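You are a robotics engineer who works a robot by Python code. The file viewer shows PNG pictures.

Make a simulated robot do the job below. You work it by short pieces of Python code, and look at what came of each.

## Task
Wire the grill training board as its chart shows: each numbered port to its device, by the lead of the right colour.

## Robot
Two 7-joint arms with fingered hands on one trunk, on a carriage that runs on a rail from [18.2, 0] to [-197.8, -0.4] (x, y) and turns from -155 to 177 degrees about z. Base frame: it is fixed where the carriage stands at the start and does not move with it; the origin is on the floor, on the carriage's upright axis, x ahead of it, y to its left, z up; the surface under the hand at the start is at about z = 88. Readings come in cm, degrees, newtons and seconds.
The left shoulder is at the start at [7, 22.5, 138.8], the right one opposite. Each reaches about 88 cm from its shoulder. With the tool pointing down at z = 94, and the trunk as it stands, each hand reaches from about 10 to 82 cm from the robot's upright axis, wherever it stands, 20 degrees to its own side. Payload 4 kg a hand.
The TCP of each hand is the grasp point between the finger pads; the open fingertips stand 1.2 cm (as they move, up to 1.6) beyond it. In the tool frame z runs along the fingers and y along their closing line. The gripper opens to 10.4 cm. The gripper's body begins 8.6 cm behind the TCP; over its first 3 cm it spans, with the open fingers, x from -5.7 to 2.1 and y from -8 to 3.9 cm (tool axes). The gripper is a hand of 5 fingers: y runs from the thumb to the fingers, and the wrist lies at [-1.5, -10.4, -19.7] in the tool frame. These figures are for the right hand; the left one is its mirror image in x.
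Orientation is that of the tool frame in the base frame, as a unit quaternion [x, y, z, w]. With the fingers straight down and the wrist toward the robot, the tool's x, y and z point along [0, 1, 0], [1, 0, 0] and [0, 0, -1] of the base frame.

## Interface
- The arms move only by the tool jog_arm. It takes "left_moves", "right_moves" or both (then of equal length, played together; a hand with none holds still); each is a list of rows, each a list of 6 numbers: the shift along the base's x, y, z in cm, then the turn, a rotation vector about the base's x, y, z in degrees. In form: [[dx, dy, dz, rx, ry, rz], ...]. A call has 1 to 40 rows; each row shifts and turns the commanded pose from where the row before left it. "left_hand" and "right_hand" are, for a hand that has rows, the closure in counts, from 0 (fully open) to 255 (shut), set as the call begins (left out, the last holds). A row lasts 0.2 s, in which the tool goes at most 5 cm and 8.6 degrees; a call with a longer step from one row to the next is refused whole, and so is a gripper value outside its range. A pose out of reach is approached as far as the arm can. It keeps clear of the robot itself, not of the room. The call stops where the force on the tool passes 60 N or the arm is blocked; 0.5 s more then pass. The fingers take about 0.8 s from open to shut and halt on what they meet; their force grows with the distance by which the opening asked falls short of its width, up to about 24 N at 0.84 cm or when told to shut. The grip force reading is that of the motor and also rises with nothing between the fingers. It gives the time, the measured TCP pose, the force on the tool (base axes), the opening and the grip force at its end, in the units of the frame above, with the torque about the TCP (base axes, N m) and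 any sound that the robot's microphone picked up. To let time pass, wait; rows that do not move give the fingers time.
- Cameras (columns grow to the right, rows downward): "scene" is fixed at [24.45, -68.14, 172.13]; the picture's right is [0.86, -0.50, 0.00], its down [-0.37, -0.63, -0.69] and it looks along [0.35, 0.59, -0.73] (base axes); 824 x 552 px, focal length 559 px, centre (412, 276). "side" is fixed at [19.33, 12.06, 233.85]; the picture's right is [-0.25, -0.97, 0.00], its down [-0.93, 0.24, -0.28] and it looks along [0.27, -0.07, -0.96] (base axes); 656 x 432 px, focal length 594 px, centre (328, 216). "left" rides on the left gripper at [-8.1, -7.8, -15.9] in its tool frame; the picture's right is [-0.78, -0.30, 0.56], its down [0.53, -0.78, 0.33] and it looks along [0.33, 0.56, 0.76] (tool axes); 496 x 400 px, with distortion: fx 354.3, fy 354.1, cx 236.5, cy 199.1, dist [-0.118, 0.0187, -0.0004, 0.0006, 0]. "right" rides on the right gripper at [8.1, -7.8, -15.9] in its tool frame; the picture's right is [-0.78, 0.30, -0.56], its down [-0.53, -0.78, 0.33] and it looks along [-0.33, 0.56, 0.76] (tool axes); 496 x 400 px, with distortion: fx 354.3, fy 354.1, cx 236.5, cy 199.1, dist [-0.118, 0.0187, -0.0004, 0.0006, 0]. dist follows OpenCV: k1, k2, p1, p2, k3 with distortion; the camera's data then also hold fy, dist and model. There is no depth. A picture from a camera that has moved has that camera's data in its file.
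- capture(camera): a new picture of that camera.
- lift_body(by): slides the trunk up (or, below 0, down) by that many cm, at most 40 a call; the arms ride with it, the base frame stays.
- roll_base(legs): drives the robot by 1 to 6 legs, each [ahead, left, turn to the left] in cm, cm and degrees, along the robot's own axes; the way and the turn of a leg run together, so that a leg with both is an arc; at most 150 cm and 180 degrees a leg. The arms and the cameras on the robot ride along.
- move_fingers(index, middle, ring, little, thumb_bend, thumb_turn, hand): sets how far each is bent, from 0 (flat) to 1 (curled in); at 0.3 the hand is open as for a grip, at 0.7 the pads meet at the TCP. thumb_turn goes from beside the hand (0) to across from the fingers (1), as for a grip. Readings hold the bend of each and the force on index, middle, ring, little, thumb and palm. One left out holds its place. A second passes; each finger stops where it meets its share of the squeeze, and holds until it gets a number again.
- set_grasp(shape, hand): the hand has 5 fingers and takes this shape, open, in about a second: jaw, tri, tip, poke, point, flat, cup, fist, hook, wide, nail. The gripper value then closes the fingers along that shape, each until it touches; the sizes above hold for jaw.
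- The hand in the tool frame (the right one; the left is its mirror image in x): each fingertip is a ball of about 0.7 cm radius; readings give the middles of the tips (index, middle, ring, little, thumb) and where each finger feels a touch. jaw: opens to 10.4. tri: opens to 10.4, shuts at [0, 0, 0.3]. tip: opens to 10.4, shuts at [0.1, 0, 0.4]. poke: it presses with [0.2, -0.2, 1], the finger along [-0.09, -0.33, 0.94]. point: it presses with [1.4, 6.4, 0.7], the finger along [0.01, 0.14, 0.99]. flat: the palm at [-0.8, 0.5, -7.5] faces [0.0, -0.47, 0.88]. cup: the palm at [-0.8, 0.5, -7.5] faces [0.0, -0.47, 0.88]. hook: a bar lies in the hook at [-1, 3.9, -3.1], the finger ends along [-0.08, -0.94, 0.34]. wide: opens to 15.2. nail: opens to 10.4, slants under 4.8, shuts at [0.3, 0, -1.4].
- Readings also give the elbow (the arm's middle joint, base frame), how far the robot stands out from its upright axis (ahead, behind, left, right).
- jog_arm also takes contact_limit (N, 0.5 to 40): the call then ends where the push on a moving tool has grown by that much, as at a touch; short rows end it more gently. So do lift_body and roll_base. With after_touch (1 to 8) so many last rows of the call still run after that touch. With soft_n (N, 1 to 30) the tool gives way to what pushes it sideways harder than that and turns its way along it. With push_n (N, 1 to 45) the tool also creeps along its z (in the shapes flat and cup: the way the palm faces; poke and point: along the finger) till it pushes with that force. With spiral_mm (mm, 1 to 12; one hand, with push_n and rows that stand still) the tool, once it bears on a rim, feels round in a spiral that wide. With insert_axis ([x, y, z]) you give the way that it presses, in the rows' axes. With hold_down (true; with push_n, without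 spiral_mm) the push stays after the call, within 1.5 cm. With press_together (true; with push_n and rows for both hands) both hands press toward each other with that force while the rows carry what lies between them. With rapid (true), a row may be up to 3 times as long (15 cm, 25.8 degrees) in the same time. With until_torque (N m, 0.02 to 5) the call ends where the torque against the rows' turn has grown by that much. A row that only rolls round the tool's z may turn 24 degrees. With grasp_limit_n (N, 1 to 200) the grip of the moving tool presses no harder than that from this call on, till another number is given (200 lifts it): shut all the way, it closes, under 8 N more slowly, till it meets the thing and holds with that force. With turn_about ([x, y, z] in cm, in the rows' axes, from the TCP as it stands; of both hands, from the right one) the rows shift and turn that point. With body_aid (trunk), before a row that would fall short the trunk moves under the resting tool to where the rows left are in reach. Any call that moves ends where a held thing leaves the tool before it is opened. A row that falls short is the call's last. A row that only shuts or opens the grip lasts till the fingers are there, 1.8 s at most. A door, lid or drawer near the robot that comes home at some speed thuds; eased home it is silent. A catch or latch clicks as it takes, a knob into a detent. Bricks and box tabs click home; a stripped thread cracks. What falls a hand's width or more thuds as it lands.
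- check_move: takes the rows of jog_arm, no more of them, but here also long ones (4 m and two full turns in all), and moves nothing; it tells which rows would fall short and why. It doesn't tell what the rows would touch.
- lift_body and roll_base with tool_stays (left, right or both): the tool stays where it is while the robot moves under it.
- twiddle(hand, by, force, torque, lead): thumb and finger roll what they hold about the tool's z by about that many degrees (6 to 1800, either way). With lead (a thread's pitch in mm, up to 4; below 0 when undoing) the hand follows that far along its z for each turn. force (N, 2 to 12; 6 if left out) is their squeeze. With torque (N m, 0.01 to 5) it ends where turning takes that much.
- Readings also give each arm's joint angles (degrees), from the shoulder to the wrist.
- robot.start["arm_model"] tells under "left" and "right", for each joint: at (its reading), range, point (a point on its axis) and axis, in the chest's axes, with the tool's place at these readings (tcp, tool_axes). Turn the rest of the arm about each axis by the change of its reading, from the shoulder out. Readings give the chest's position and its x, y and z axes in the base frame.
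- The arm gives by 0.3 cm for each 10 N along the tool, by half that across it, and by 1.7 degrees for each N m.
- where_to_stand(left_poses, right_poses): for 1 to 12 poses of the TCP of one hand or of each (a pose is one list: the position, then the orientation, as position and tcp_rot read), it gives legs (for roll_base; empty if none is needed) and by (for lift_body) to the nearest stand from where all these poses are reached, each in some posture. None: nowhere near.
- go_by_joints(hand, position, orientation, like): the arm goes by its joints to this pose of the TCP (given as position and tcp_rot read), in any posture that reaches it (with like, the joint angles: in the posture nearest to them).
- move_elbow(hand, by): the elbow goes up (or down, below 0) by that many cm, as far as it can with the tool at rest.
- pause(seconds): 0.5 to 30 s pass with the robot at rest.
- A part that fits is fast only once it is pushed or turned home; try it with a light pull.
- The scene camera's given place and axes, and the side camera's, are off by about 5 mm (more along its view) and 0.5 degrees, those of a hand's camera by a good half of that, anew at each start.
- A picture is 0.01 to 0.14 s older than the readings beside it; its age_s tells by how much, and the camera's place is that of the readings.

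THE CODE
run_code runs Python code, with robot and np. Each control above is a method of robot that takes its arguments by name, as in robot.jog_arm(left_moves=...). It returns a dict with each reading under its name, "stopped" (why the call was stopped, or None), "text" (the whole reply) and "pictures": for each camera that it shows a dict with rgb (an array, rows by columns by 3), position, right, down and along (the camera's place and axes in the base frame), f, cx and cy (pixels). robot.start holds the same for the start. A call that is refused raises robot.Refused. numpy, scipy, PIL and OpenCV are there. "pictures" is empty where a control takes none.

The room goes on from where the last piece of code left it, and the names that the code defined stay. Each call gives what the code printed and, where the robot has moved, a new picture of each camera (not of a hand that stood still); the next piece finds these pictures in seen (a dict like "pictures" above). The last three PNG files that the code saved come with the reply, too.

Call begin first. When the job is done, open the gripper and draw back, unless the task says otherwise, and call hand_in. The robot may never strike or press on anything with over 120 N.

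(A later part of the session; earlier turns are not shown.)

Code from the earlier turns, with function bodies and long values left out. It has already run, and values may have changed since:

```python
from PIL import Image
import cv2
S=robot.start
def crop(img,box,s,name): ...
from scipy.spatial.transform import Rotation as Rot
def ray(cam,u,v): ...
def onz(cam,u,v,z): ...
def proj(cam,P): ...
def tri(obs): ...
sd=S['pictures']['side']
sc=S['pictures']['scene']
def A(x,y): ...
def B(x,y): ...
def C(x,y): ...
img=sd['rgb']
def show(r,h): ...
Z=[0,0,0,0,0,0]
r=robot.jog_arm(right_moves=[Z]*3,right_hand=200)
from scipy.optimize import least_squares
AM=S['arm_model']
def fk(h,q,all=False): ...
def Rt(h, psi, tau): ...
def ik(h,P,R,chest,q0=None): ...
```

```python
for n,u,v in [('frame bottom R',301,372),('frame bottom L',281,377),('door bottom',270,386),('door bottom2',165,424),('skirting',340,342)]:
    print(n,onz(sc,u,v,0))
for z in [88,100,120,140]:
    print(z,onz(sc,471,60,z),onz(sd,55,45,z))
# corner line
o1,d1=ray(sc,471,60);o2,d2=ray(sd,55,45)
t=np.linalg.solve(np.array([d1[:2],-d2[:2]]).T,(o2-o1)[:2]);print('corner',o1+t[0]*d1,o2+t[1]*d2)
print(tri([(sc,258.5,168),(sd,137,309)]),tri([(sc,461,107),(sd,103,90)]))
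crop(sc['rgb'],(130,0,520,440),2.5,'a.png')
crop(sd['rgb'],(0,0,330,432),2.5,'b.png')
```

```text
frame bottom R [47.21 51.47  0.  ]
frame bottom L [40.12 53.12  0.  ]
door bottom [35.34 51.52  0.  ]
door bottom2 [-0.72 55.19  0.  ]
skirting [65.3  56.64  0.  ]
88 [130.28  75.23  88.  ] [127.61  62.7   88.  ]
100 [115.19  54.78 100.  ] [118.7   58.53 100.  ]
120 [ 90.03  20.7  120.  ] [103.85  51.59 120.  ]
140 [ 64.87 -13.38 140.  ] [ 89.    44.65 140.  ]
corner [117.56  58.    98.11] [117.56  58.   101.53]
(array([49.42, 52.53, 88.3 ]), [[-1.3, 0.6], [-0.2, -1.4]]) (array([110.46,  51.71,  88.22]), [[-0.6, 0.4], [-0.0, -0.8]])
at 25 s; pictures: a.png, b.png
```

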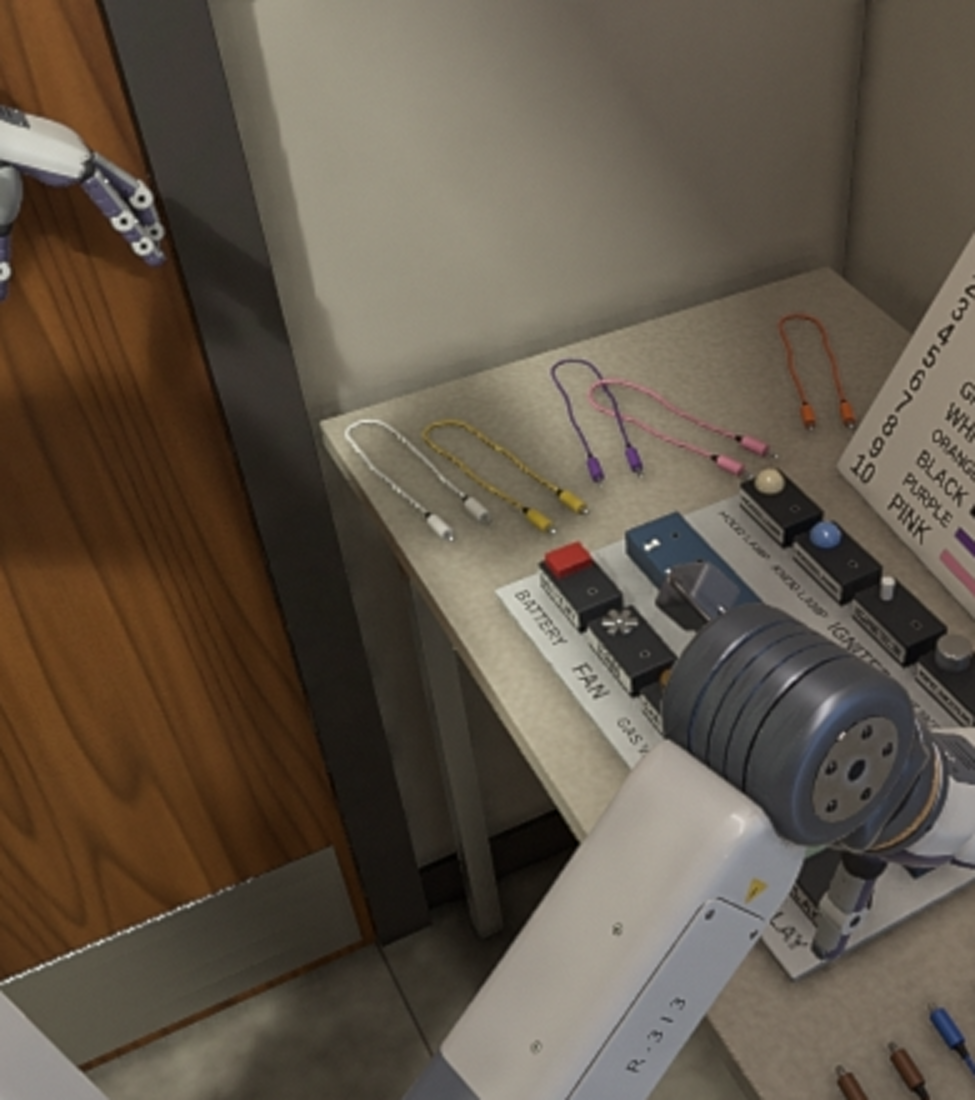

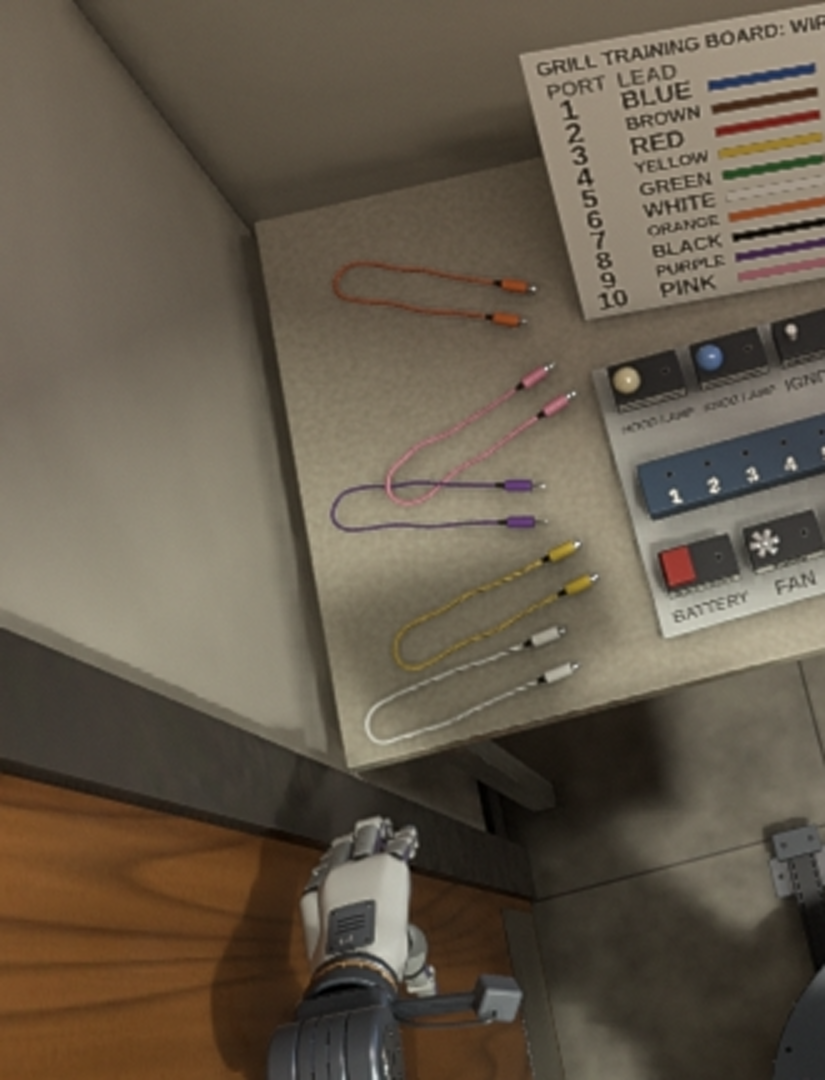

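```python
import pickle,os
ST={'r':r}
def upd(r):
    ST['r']=r;return r
def pose(h,r=None):
    r=r or ST['r']
    return np.array(r[h+'_position'],float),Rot.from_quat(r[h+'_tcp_rot']).as_matrix()
def rows_to(h,P,R,step=3.0,ang=6.0,n=None,frm=None):
    p0,R0=frm if frm is not None else pose(h)
    P=p0 if P is None else np.array(P,float);R=R0 if R is None else R
    d=P-p0;w=np.degrees(Rot.from_matrix(R@R0.T).as_rotvec())
    if n is None: n=max(1,int(np.ceil(max(np.linalg.norm(d)/step,np.linalg.norm(w)/ang))))
    return [list(map(float,np.r_[d/n,w/n]))]*n
def chest(r=None):
    r=r or ST['r'];return np.array(r['chest position']),np.array(r['chest axes']).T
def armpts(h,r=None):
    r=r or ST['r'];c,Rc=chest(r);_,_,pts=fk(h,r[h+'_joint angles'],True);return pts@Rc.T+c
def st(h,r=None):
    r=r or ST['r'];p,R=pose(h,r)
    print(h,'p',p,'z',R[:,2],'y',R[:,1],'F',r[h+'_contact_force'],'w',r[h+'_grip_width'],'gf',r[h+'_grip_force'],'q',r[h+'_joint angles'],'elb',r[h+'_elbow'],'stop:',r['stopped'])
def go(h,P=None,R=None,step=3.0,ang=6.0,v=True,**kw):
    rows=rows_to(h,P,R,step,ang)
    while rows:
        r=upd(robot.jog_arm(**{h+'_moves':rows[:40]},**kw));rows=rows[40:]
        if r['stopped']: print('STOPPED',r['stopped']);break
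    if P is not None and not r['stopped']:
        e=np.linalg.norm(pose(h)[0]-P)
        if e>0.5: print('SHORT by',e)
    if v: st(h)
    return r
def chk(h,P=None,R=None):
    r=robot.check_move(**{h+'_moves':rows_to(h,P,R,5,8.5)});print(r['text']);return r
c=chk('left',[42,22,118],Rt('left',20,0))
print(c.keys())
r=go('left',[42,22,118],Rt('left',20,0))
r=upd(robot.set_grasp(shape='tip',hand='left'))
print(r['text'])
```

```text
left hand would fall short: row 1, 2, 3 (row 1: joint 4 at its end (1 is at the shoulder); short by 1.2 cm and 1.0 degrees; another posture of the arm reaches the last pose; with body_aid the robot looks for a place from which the rows are in reach)
left fingertips at the last pose, as now bent (base frame): [[47.3, 19.6, 117.7], [48.0, 21.1, 117.6], [48.6, 22.7, 118.0], [48.9, 24.2, 119.9], [36.5, 24.1, 117.8]]
dict_keys(['stopped', 'text', 'left hand would fall short', 'left fingertips at the last pose, as now bent (base frame)', 'pictures'])
SHORT by 18.714114993768742
left p [ 33.26  38.39 115.72] z [ 0.  0. -1.] y [ 1.   -0.06  0.  ] F [0.6, -0.1, -0.3] w 10.37 gf 0.0 q [-20.9, 38.9, 43.9, 143.9, 58.6, -96.0, 8.5] elb [-0.78, 44.93, 114.21] stop: None
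clock: 26.6
left_position: [33.31, 38.4, 115.71]
left_tcp_rot: [0.728, 0.685, 0.0, 0.0]
left_contact_force: [-0.4, -0.1, 0.6]
left_moment: [0.01, -0.02, -0.01]
left_grip_width: 9.77
left_grip_force: 0.1
left_shape: tip
left_bend: [0.31, 0.9, 0.93, 0.93, 0.3, 0.97]
left_finger forces: [0.0, 0.0, 0.0, 0.0, 0.0, 0.1]
left_fingertips: [[0.04, 5.8, 0.21], [0.85, -0.4, -4.21], [2.52, -0.72, -5.24], [3.58, -0.9, -5.64], [-0.01, -5.85, 0.19]]
left_joint angles: [-20.9, 38.9, 44.0, 143.9, 58.6, -96.0, 8.5]
left_elbow: [-0.82, 44.61, 114.15]
right_position: [54.73, -38.28, 113.98]
right_tcp_rot: [0.707, 0.707, 0.0, 0.001]
right_contact_force: [0.3, 0.6, -0.3]
right_moment: [-0.02, 0.0, -0.06]
right_grip_width: 2.13
right_grip_force: 0.1
right_shape: tip
right_bend: [0.61, 0.93, 0.95, 0.96, 0.62, 1.0]
right_finger forces: [0.1, 0.1, 0.1, 0.0, 0.1, 0.0]
right_fingertips: [[-0.04, 1.79, 0.43], [-0.74, -0.42, -4.71], [-2.45, -0.66, -5.48], [-3.61, -0.78, -6.23], [0.08, -1.91, 0.24]]
right_joint angles: [21.7, 43.8, -0.4, 109.3, 41.7, -88.7, 13.5]
right_elbow: [18.05, -46.06, 116.94]
trunk travel left (down, up): [-88.3, 5.7]
robot x, y, heading: [-0.13, -0.12, 0.2]
stands out: [59.2, 219.8, 52.7, 53.5]
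chest position: [-0.04, -0.06, 138.66]
chest axes: [[1.0, 0.0, 0.0], [0.0, 1.0, 0.0], [0.0, 0.0, 1.0]]
at 27 s; pictures: scene, left, side
```

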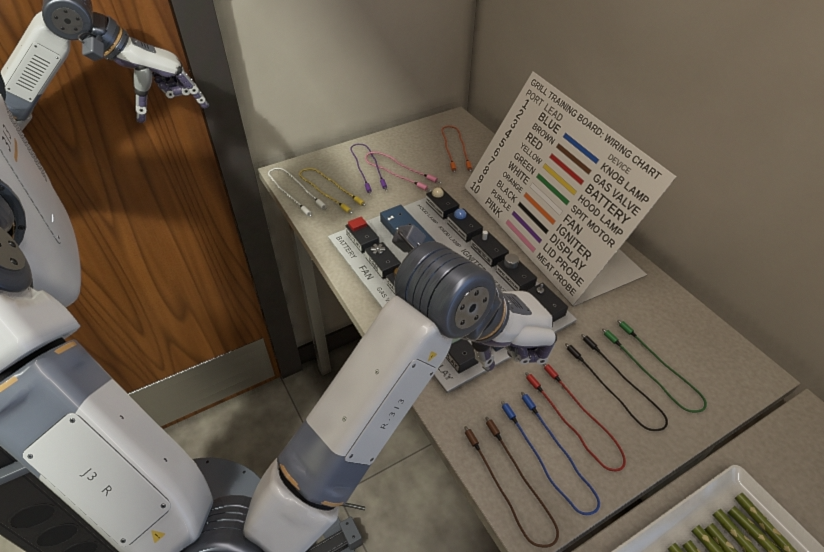

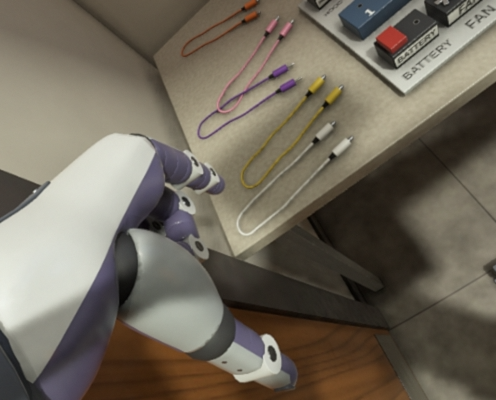

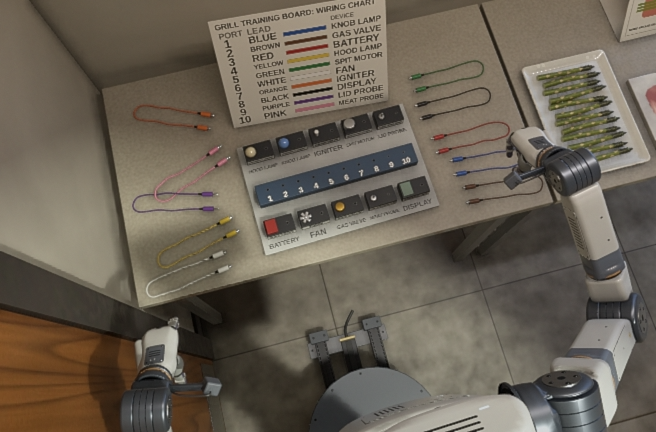

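```python
r=upd(robot.move_elbow(hand='left',by=-5));st('left');print(r['stands out'])
def go(h,P=None,R=None,step=3.0,ang=6.0,v=True,check=True,**kw):
    rows=rows_to(h,P,R,step,ang)
    if check:
        c=robot.check_move(**{h+'_moves':rows_to(h,P,R,5,8.5)})
        k=[x for x in c if 'fall short' in x and c[x]]
        if k: 
            print(c['text']);raise RuntimeError('would fall short')
    while rows:
        r=upd(robot.jog_arm(**{h+'_moves':rows[:40]},**kw));rows=rows[40:]
        if r['stopped']: print('STOPPED',r['stopped']);break
    if P is not None and not r['stopped']:
        e=np.linalg.norm(pose(h)[0]-P)
        if e>0.5: print('SHORT by',e)
    if v: st(h)
    return r
c=chk('left',[50,26,110],Rt('left',0,0));print(c)
```

```text
left p [ 33.4   38.33 115.65] z [ 0.  0. -1.] y [ 1.   -0.06  0.  ] F [0.2, -0.3, 0.0] w 9.76 gf 0.1 q [-7.5, 27.0, 43.5, 143.9, 52.2, -110.1, -1.6] elb [4.33, 39.22, 109.3] stop: None
[59.3, 219.8, 46.9, 53.6]
every row is in reach
left fingertips at the last pose, as now bent (base frame): [[55.7, 26.0, 109.8], [49.6, 26.9, 114.7], [49.2, 28.5, 115.5], [49.0, 29.6, 116.2], [43.9, 26.0, 109.8]]
{'stopped': None, 'text': 'every row is in reach\nleft fingertips at the last pose, as now bent (base frame): [[55.7, 26.0, 109.8], [49.6, 26.9, 114.7], [49.2, 28.5, 115.5], [49.0, 29.6, 116.2], [43.9, 26.0, 109.8]]', 'every row is in reach': '', 'left fingertips at the last pose, as now bent (base frame)': [[55.7, 26.0, 109.8], [49.6, 26.9, 114.7], [49.2, 28.5, 115.5], [49.0, 29.6, 116.2], [43.9, 26.0, 109.8]], 'pictures': {}}
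at 30 s; pictures: scene, side
```

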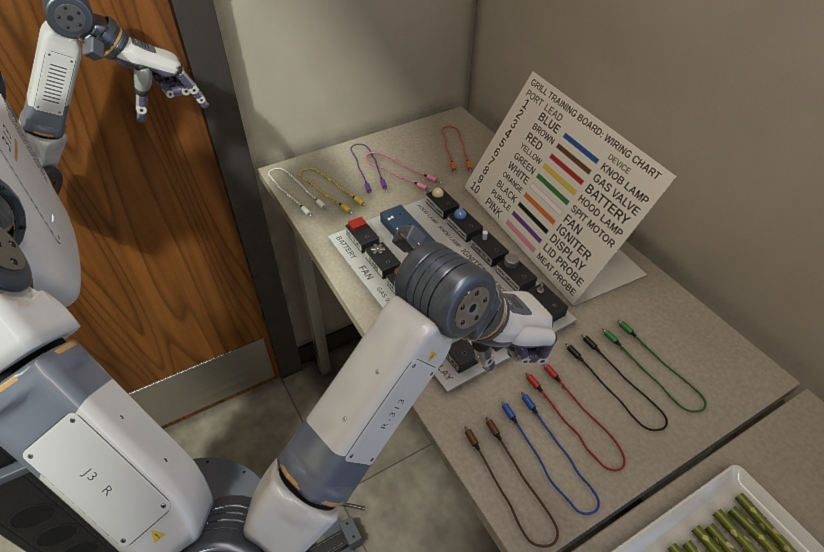

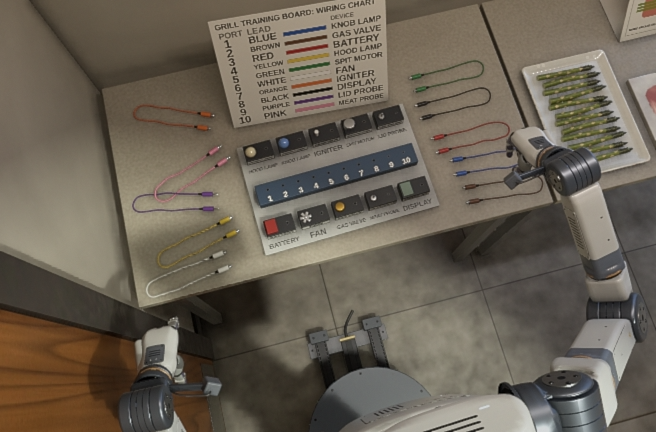

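```python
r=go('left',[48,26,110],Rt('left',0,0),left_hand=190)
print(r['stands out'])
r=upd(robot.roll_base(legs=[[15,0,0]]))
print(r['text'])
```

```text
left p [ 48.    25.95 109.88] z [-0.01 -0.   -1.  ] y [ 1.   -0.   -0.01] F [0.4, -0.1, -0.4] w 2.61 gf 0.0 q [12.1, 30.3, -6.8, 128.4, 24.3, -97.2, 23.4] elb [15.29, 39.29, 110.17] stop: None
[59.2, 219.8, 46.8, 53.5]
clock: 36.5
left_position: [62.92, 26.0, 110.01]
left_tcp_rot: [0.707, 0.707, -0.003, 0.001]
left_contact_force: [0.9, -0.2, -0.6]
left_moment: [0.0, -0.04, -0.01]
left_grip_width: 2.58
left_grip_force: 0.0
left_shape: tip
left_bend: [0.59, 0.93, 0.95, 0.96, 0.59, 1.0]
left_finger forces: [0.0, 0.0, 0.0, 0.0, 0.0, 0.0]
left_fingertips: [[0.06, 1.94, 0.4], [0.89, -0.3, -4.75], [2.55, -0.7, -5.47], [3.58, -0.86, -6.11], [0.05, -2.09, 0.26]]
left_joint angles: [11.8, 30.3, -6.5, 128.6, 24.3, -96.8, 23.4]
left_elbow: [30.0, 39.28, 110.24]
right_position: [69.81, -38.29, 114.03]
right_tcp_rot: [0.707, 0.707, 0.0, 0.001]
right_contact_force: [0.7, 0.2, 0.4]
right_moment: [0.02, -0.02, -0.01]
right_grip_width: 2.13
right_grip_force: 0.1
right_shape: tip
right_bend: [0.61, 0.93, 0.95, 0.96, 0.62, 1.0]
right_finger forces: [0.0, 0.0, 0.0, 0.0, 0.0, 0.0]
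right_fingertips: [[-0.04, 1.79, 0.43], [-0.74, -0.42, -4.71], [-2.45, -0.66, -5.48], [-3.61, -0.78, -6.23], [0.08, -1.91, 0.24]]
right_joint angles: [21.7, 43.8, -0.4, 109.3, 41.7, -88.7, 13.5]
right_elbow: [33.03, -46.1, 116.73]
trunk travel left (down, up): [-88.3, 5.7]
robot x, y, heading: [15.34, -0.28, -0.1]
stands out: [59.2, 234.9, 46.8, 53.5]
chest position: [15.02, 0.04, 138.74]
chest axes: [[1.0, 0.0, 0.0006], [0.0, 1.0, 0.0], [-0.0006, 0.0, 1.0]]
at 37 s; pictures: scene, right, left, side
```

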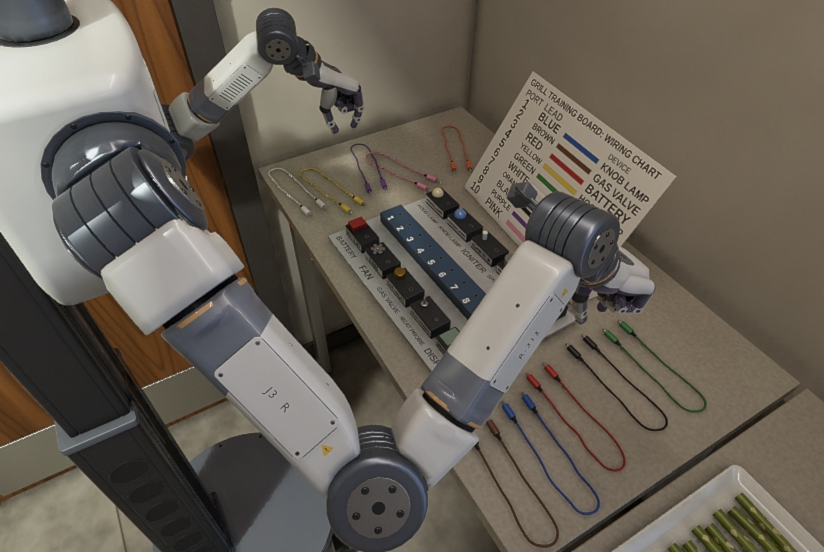

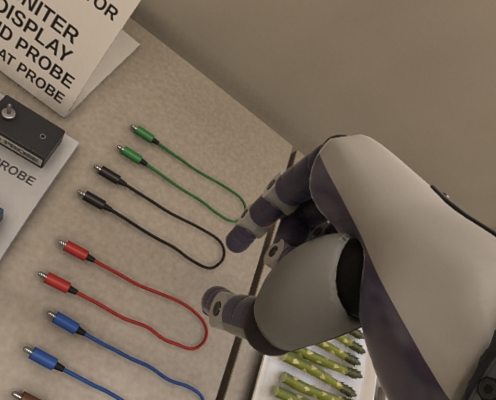

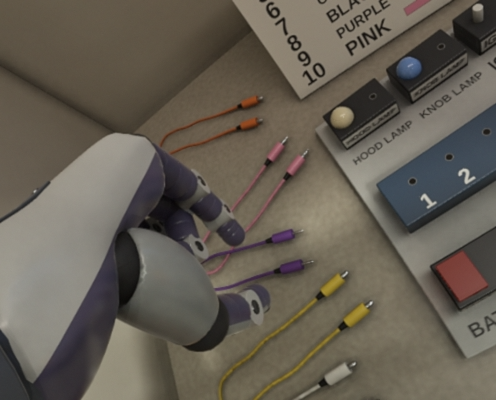

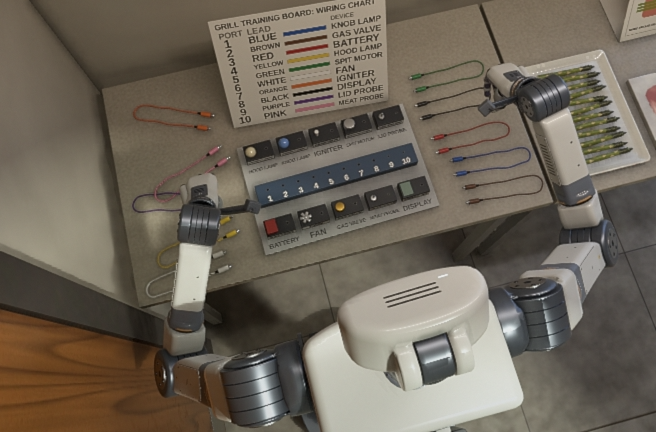

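```python
VIEWS=[]
def snap(cam,keep=False):
    r=upd(robot.capture(camera=cam));c=r['pictures'][cam]
    if cam in('left','right'):
        c['tcp']=pose(cam,r)
    c['name']=cam
    if keep: VIEWS.append(c)
    return c
r=robot.capture(camera='right');print(r.keys())
def tile(imgs,name,cols=3):
    h=max(i.shape[0] for i in imgs);w=max(i.shape[1] for i in imgs)
    n=len(imgs);rows=(n+cols-1)//cols
    T=np.zeros((rows*h,min(cols,n)*w,3),np.uint8)
    for k,i in enumerate(imgs): T[(k//cols)*h:(k//cols)*h+i.shape[0],(k%cols)*w:(k%cols)*w+i.shape[1]]=i
    Image.fromarray(T).save(name)
```

```text
dict_keys(['stopped', 'text', 'taken', 'pictures'])
at 37 s; pictures: none, as the robot has not moved
```

```python
def snap(cam,keep=False):
    r=robot.capture(camera=cam);c=r['pictures'][cam]
    if cam in('left','right'): c['tcp']=pose(cam)
    c['name']=cam
    if keep: VIEWS.append(c)
    return c
def hold(h,n=2,**kw):
    return upd(robot.jog_arm(**{h+'_moves':[Z]*n},**kw))
r=go('left',[58,30,110],Rt('left',0,0))
for P,psi,tau in [((68,-28,104),0,0),((68,-16,104),10,0),((66,-4,104),25,0),((68,-6,103),50,-25),((70,-18,103),50,-30),((72,-20,102),85,-40)]:
    go('right',P,Rt('right',psi,tau));hold('right');snap('right',True)
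tile([v['rgb'] for v in VIEWS],'a.png')
```

```text
left p [ 58.06  30.02 109.95] z [ 0. -0. -1.] y [1. 0. 0.] F [-0.4, -0.4, -0.2] w 2.58 gf 0.1 q [-0.8, 34.9, 5.2, 136.0, 30.3, -93.8, 21.1] elb [23.9, 42.14, 110.95] stop: None
right p [ 68.02 -27.95 104.08] z [ 0. -0. -1.] y [1. 0. 0.] F [-0.1, 0.9, -0.5] w 2.13 gf 0.1 q [12.9, 33.5, -12.1, 114.5, 24.3, -81.8, 23.0] elb [30.24, -41.02, 111.25] stop: None
right p [ 67.83 -16.07 104.08] z [-0.01  0.   -1.  ] y [ 0.99  0.17 -0.01] F [0.3, -0.2, 0.4] w 2.13 gf 0.1 q [19.5, 23.8, -24.9, 114.5, 18.3, -85.7, 23.1] elb [34.35, -35.35, 109.61] stop: None
right p [ 66.06  -3.88 103.92] z [-0. -0. -1.] y [ 0.91  0.42 -0.  ] F [0.2, 0.4, -0.2] w 2.13 gf 0.0 q [24.0, 14.4, -36.8, 111.7, 16.4, -85.4, 18.8] elb [37.08, -29.71, 109.14] stop: None
right p [ 68.09  -6.15 102.91] z [ 0.33 -0.27 -0.91] y [0.64 0.77 0.  ] F [1.0, 0.9, -0.4] w 2.13 gf 0.0 q [28.3, 23.2, -48.1, 112.3, 13.9, -74.8, -2.9] elb [38.49, -34.69, 111.47] stop: None
right p [ 69.84 -17.89 103.22] z [ 0.39 -0.32 -0.87] y [0.64 0.77 0.  ] F [-1.1, -0.3, -0.2] w 2.13 gf 0.0 q [24.7, 39.3, -41.2, 114.7, 21.7, -64.3, -9.1] elb [34.7, -42.82, 114.74] stop: None
right p [ 71.96 -20.05 101.98] z [ 0.64 -0.05 -0.76] y [0.08 1.   0.  ] F [0.0, -0.5, 0.3] w 2.13 gf 0.0 q [33.7, 54.7, -53.9, 104.6, 63.3, -32.4, -60.5] elb [34.64, -49.22, 121.98] stop: None
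at 50 s; pictures: scene, right, left, side, a.png
```

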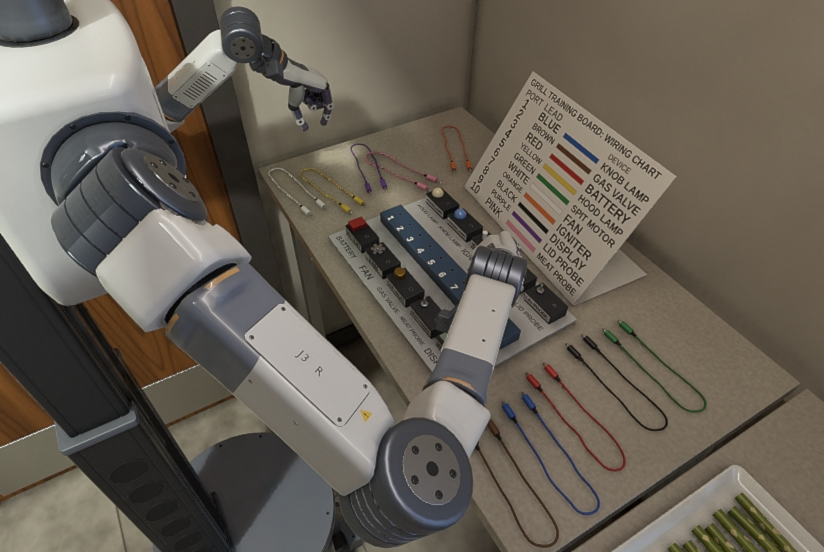

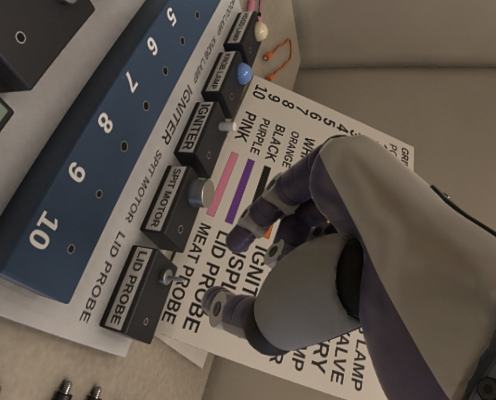

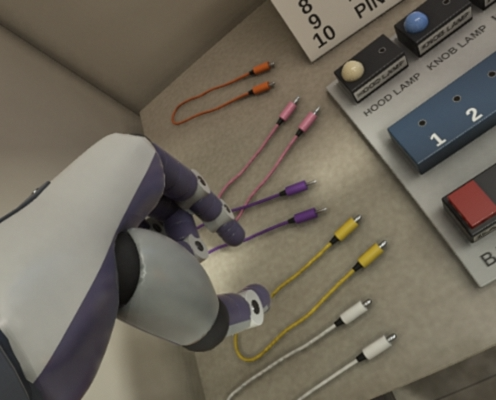

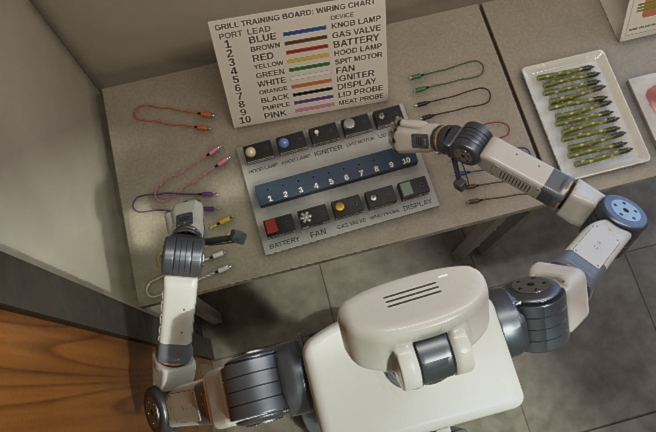

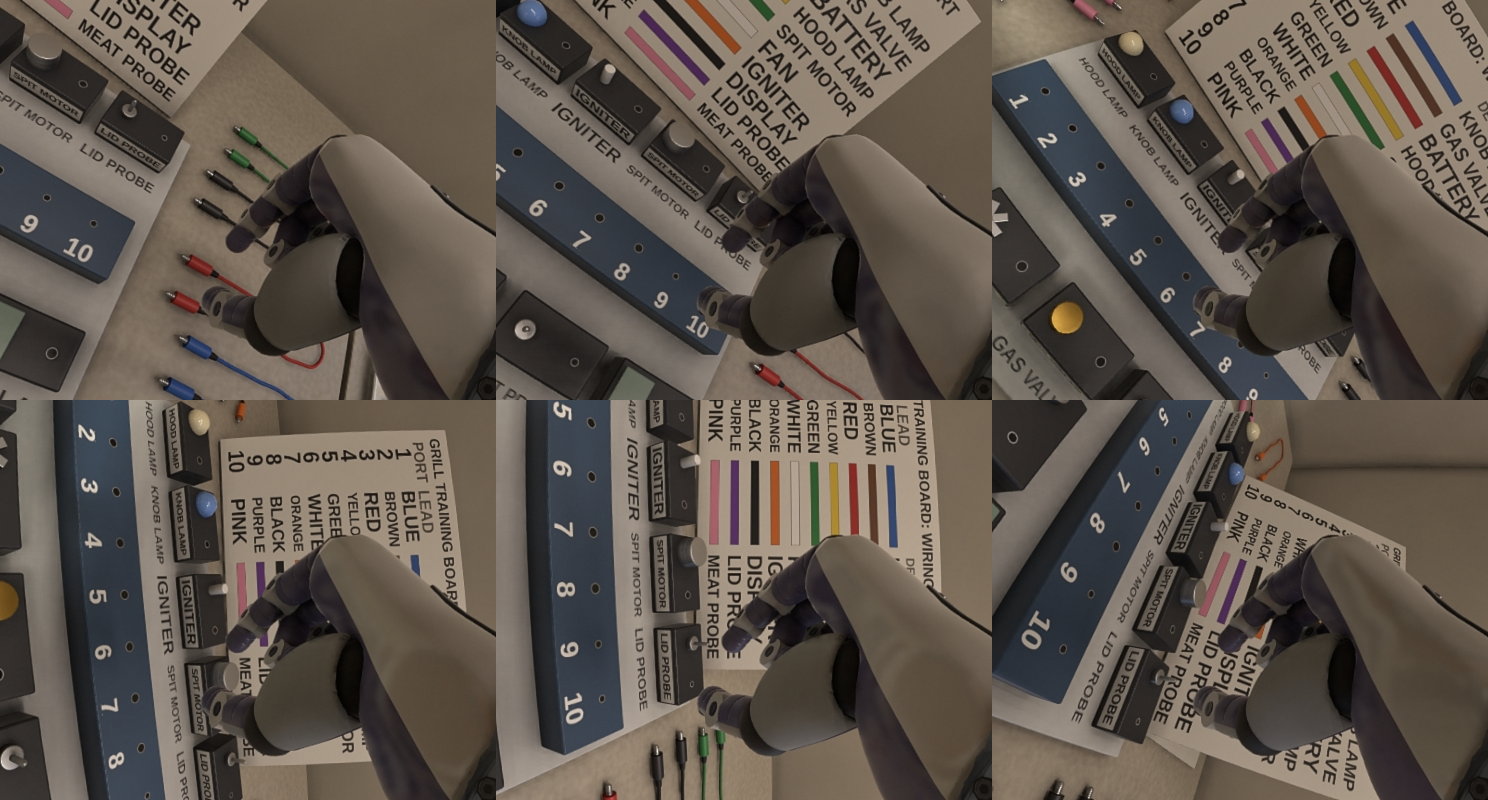

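```python
for P,psi,tau in [((60,-20,103),40,-20),((58,-4,103),30,-5),((78,-8,104),20,15),((78,-22,104),10,15)]:
    go('right',P,Rt('right',psi,tau));hold('right');snap('right',True)
go('right',(66,-36,108),Rt('right',0,0))
for P,psi,tau in [((68,18,104),0,0),((78,12,104),15,15),((68,4,104),25,0),((58,8,103),35,-10),((68,2,103),55,-30),((66,-8,103),45,-10),((70,10,102),85,-40)]:
    go('left',P,Rt('left',psi,tau));hold('left');snap('left',True)
tile([v['rgb'] for v in VIEWS[6:]],'a.png',4)
```

```text
right p [ 60.12 -20.03 102.94] z [ 0.22 -0.26 -0.94] y [0.77 0.64 0.  ] F [-0.7, 0.1, -0.2] w 2.13 gf 0.0 q [12.5, 48.4, -36.3, 130.2, 21.7, -69.9, 8.7] elb [28.85, -47.01, 116.27] stop: None
right p [ 57.9   -3.84 102.92] z [ 0.04 -0.08 -1.  ] y [ 0.86  0.5  -0.01] F [0.1, -0.1, 0.0] w 2.13 gf 0.1 q [18.4, 20.8, -46.0, 125.1, 10.8, -88.2, 22.7] elb [33.57, -33.02, 108.61] stop: None
right p [ 78.1   -8.16 103.99] z [-0.1   0.25 -0.96] y [ 0.94  0.34 -0.01] F [-0.1, 0.1, 0.6] w 2.13 gf 0.0 q [35.9, 15.6, -27.4, 84.9, 38.5, -72.2, 11.8] elb [43.02, -30.79, 113.26] stop: None
right p [ 77.96 -22.06 104.05] z [-0.04  0.26 -0.97] y [0.98 0.17 0.  ] F [0.1, -0.7, 0.7] w 2.13 gf 0.1 q [29.9, 27.7, -17.6, 89.1, 43.3, -71.1, 11.2] elb [38.69, -37.67, 113.41] stop: None
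right p [ 65.77 -35.92 108.22] z [-0. -0. -1.] y [ 1. -0. -0.] F [1.0, 0.9, 0.1] w 2.13 gf 0.1 q [8.3, 47.6, -2.8, 116.3, 39.4, -78.7, 21.6] elb [27.38, -47.36, 116.5] stop: None
left p [ 67.96  17.88 104.12] z [-0.  0. -1.] y [ 1.  0. -0.] F [0.2, -0.4, 0.8] w 2.58 gf 0.1 q [16.8, 19.9, -20.9, 115.6, 9.9, -89.4, 26.5] elb [33.23, 33.34, 108.59] stop: None
left p [ 77.93  12.02 103.94] z [-0.07 -0.25 -0.97] y [ 0.96 -0.26  0.  ] F [0.5, -0.4, 0.3] w 2.58 gf 0.1 q [31.3, 13.9, -18.1, 88.2, 33.0, -75.5, 9.4] elb [41.23, 30.18, 111.3] stop: None
left p [ 68.02   4.14 104.09] z [-0.01 -0.   -1.  ] y [ 0.91 -0.42 -0.  ] F [-1.0, -0.2, 0.4] w 2.58 gf 0.2 q [25.2, 12.5, -34.1, 108.2, 17.1, -85.1, 15.9] elb [37.98, 28.55, 109.15] stop: None
left p [ 57.99   8.05 102.77] z [ 0.1   0.14 -0.99] y [ 0.82 -0.58  0.01] F [0.7, 0.5, -1.2] w 2.58 gf 0.1 q [13.1, 24.5, -39.5, 128.5, 12.1, -85.5, 11.7] elb [30.91, 35.71, 108.63] stop: None
left p [ 67.99   1.96 103.07] z [ 0.42  0.29 -0.86] y [ 0.57 -0.82 -0.  ] F [-0.1, 0.4, -0.7] w 2.58 gf 0.1 q [28.9, 17.7, -52.1, 110.1, 7.2, -74.7, -6.5] elb [39.04, 30.97, 110.47] stop: None
left p [ 66.12  -7.98 103.06] z [ 0.12  0.13 -0.99] y [ 0.71 -0.7  -0.01] F [0.0, 0.0, 0.7] w 2.58 gf 0.0 q [29.9, 1.1, -48.1, 98.9, 10.7, -81.8, 5.2] elb [40.06, 21.65, 109.74] stop: None
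left p [ 69.9    9.95 102.02] z [ 0.64  0.05 -0.77] y [ 0.09 -1.    0.  ] F [0.9, -0.2, -0.2] w 2.58 gf 0.2 q [30.7, 41.1, -52.4, 110.0, 40.2, -43.6, -43.3] elb [36.82, 43.74, 116.47] stop: None
at 79 s; pictures: scene, right, left, side, a.png
```

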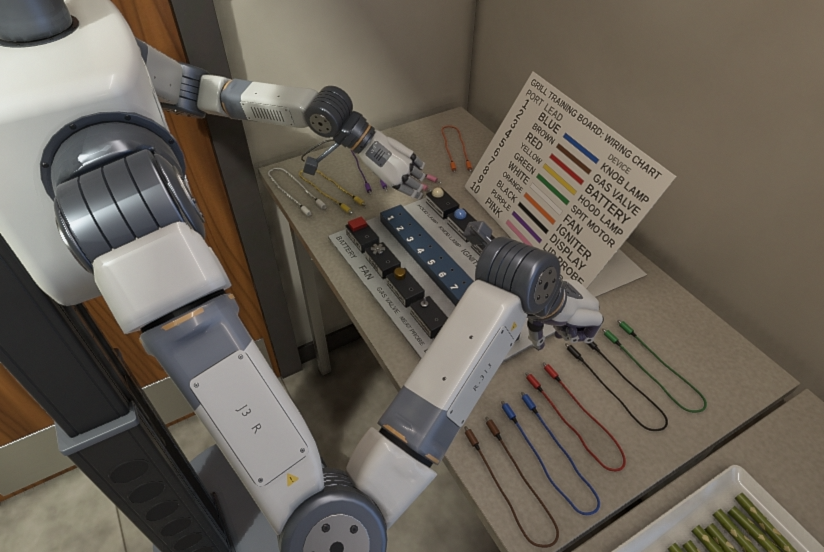

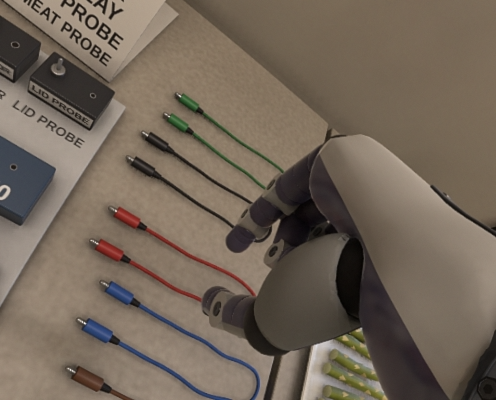

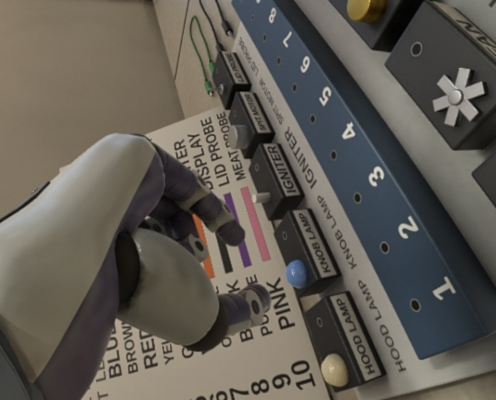

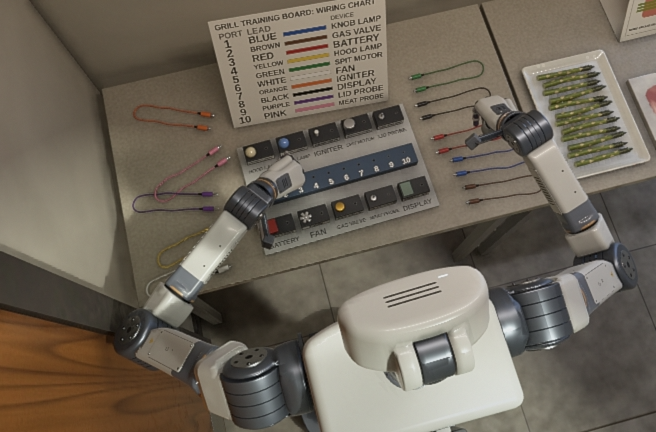

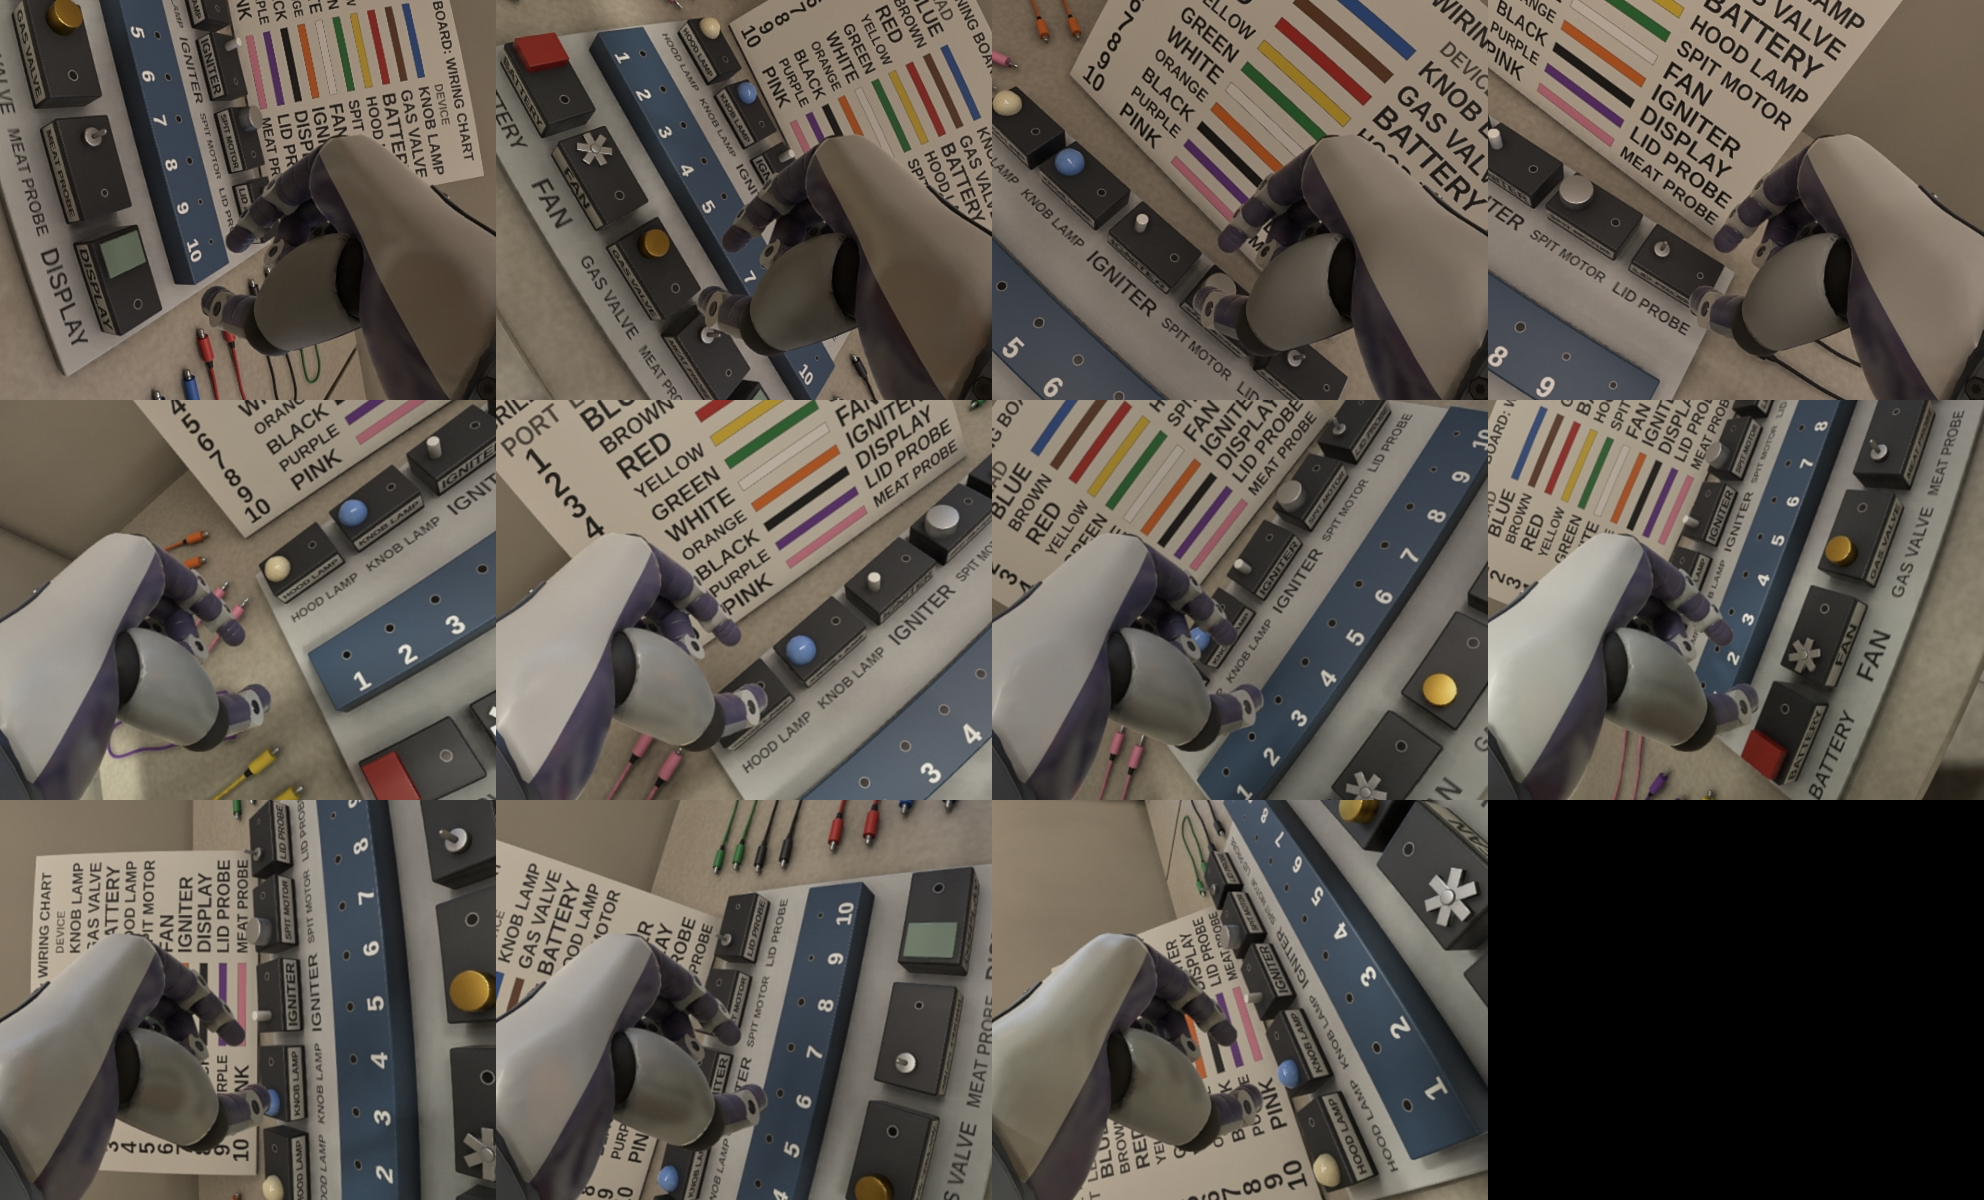

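```python
go('left',(62,22,108),Rt('left',0,0))
SOCK={}
for i in range(10): SOCK['p%d'%(i+1)]=np.array([69.55+0.135*i,14.74-4.0*i,92.3])
for i,n in enumerate(['hood','knob','ign','spit','lid']): SOCK[n]=np.array([80.73+0.3*i,12.65-8.8*i,92.3])
for i,n in enumerate(['bat','fan','gas','meat','disp']): SOCK[n]=np.array([60.03+0.3*i,12-8.8*i,92.3])
def rect(cam,c,half,res,z=None):
    # top view patch: rows go to -x, columns to -y
    hx,hy=(half,half) if np.isscalar(half) else half
    xs=c[0]-np.arange(-hx,hx+1e-6,res);ys=c[1]-np.arange(-hy,hy+1e-6,res)
    X,Y=np.meshgrid(xs,ys,indexing='ij')
    P=np.stack([X.ravel(),Y.ravel(),np.full(X.size,c[2] if z is None else z)],1)
    uv=proj(cam,P).reshape(X.shape+(2,)).astype(np.float32)
    d=(P-np.array(cam['position']));zz=d@np.array(cam['along']);bad=(zz/np.linalg.norm(d,axis=1)<0.6).reshape(X.shape)
    uv[bad]=-10
    return cv2.remap(cam['rgb'],uv[...,0],uv[...,1],cv2.INTER_CUBIC),xs,ys
pat=[]
for k in [0,2,6,7,10,12,15]:
    im,_,_=rect(VIEWS[k],(70.5,-4,92.3),(14,24),0.06);pat.append(im)
tile(pat[:6],'a.png',2)
```

```text
left p [ 62.19  22.06 107.69] z [ 0. -0. -1.] y [ 1. -0.  0.] F [0.4, 0.1, -0.5] w 2.58 gf 0.0 q [11.7, 31.7, -16.9, 129.8, 19.4, -93.7, 31.7] elb [30.27, 39.78, 110.49] stop: None
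at 82 s; pictures: scene, left, side, a.png
```

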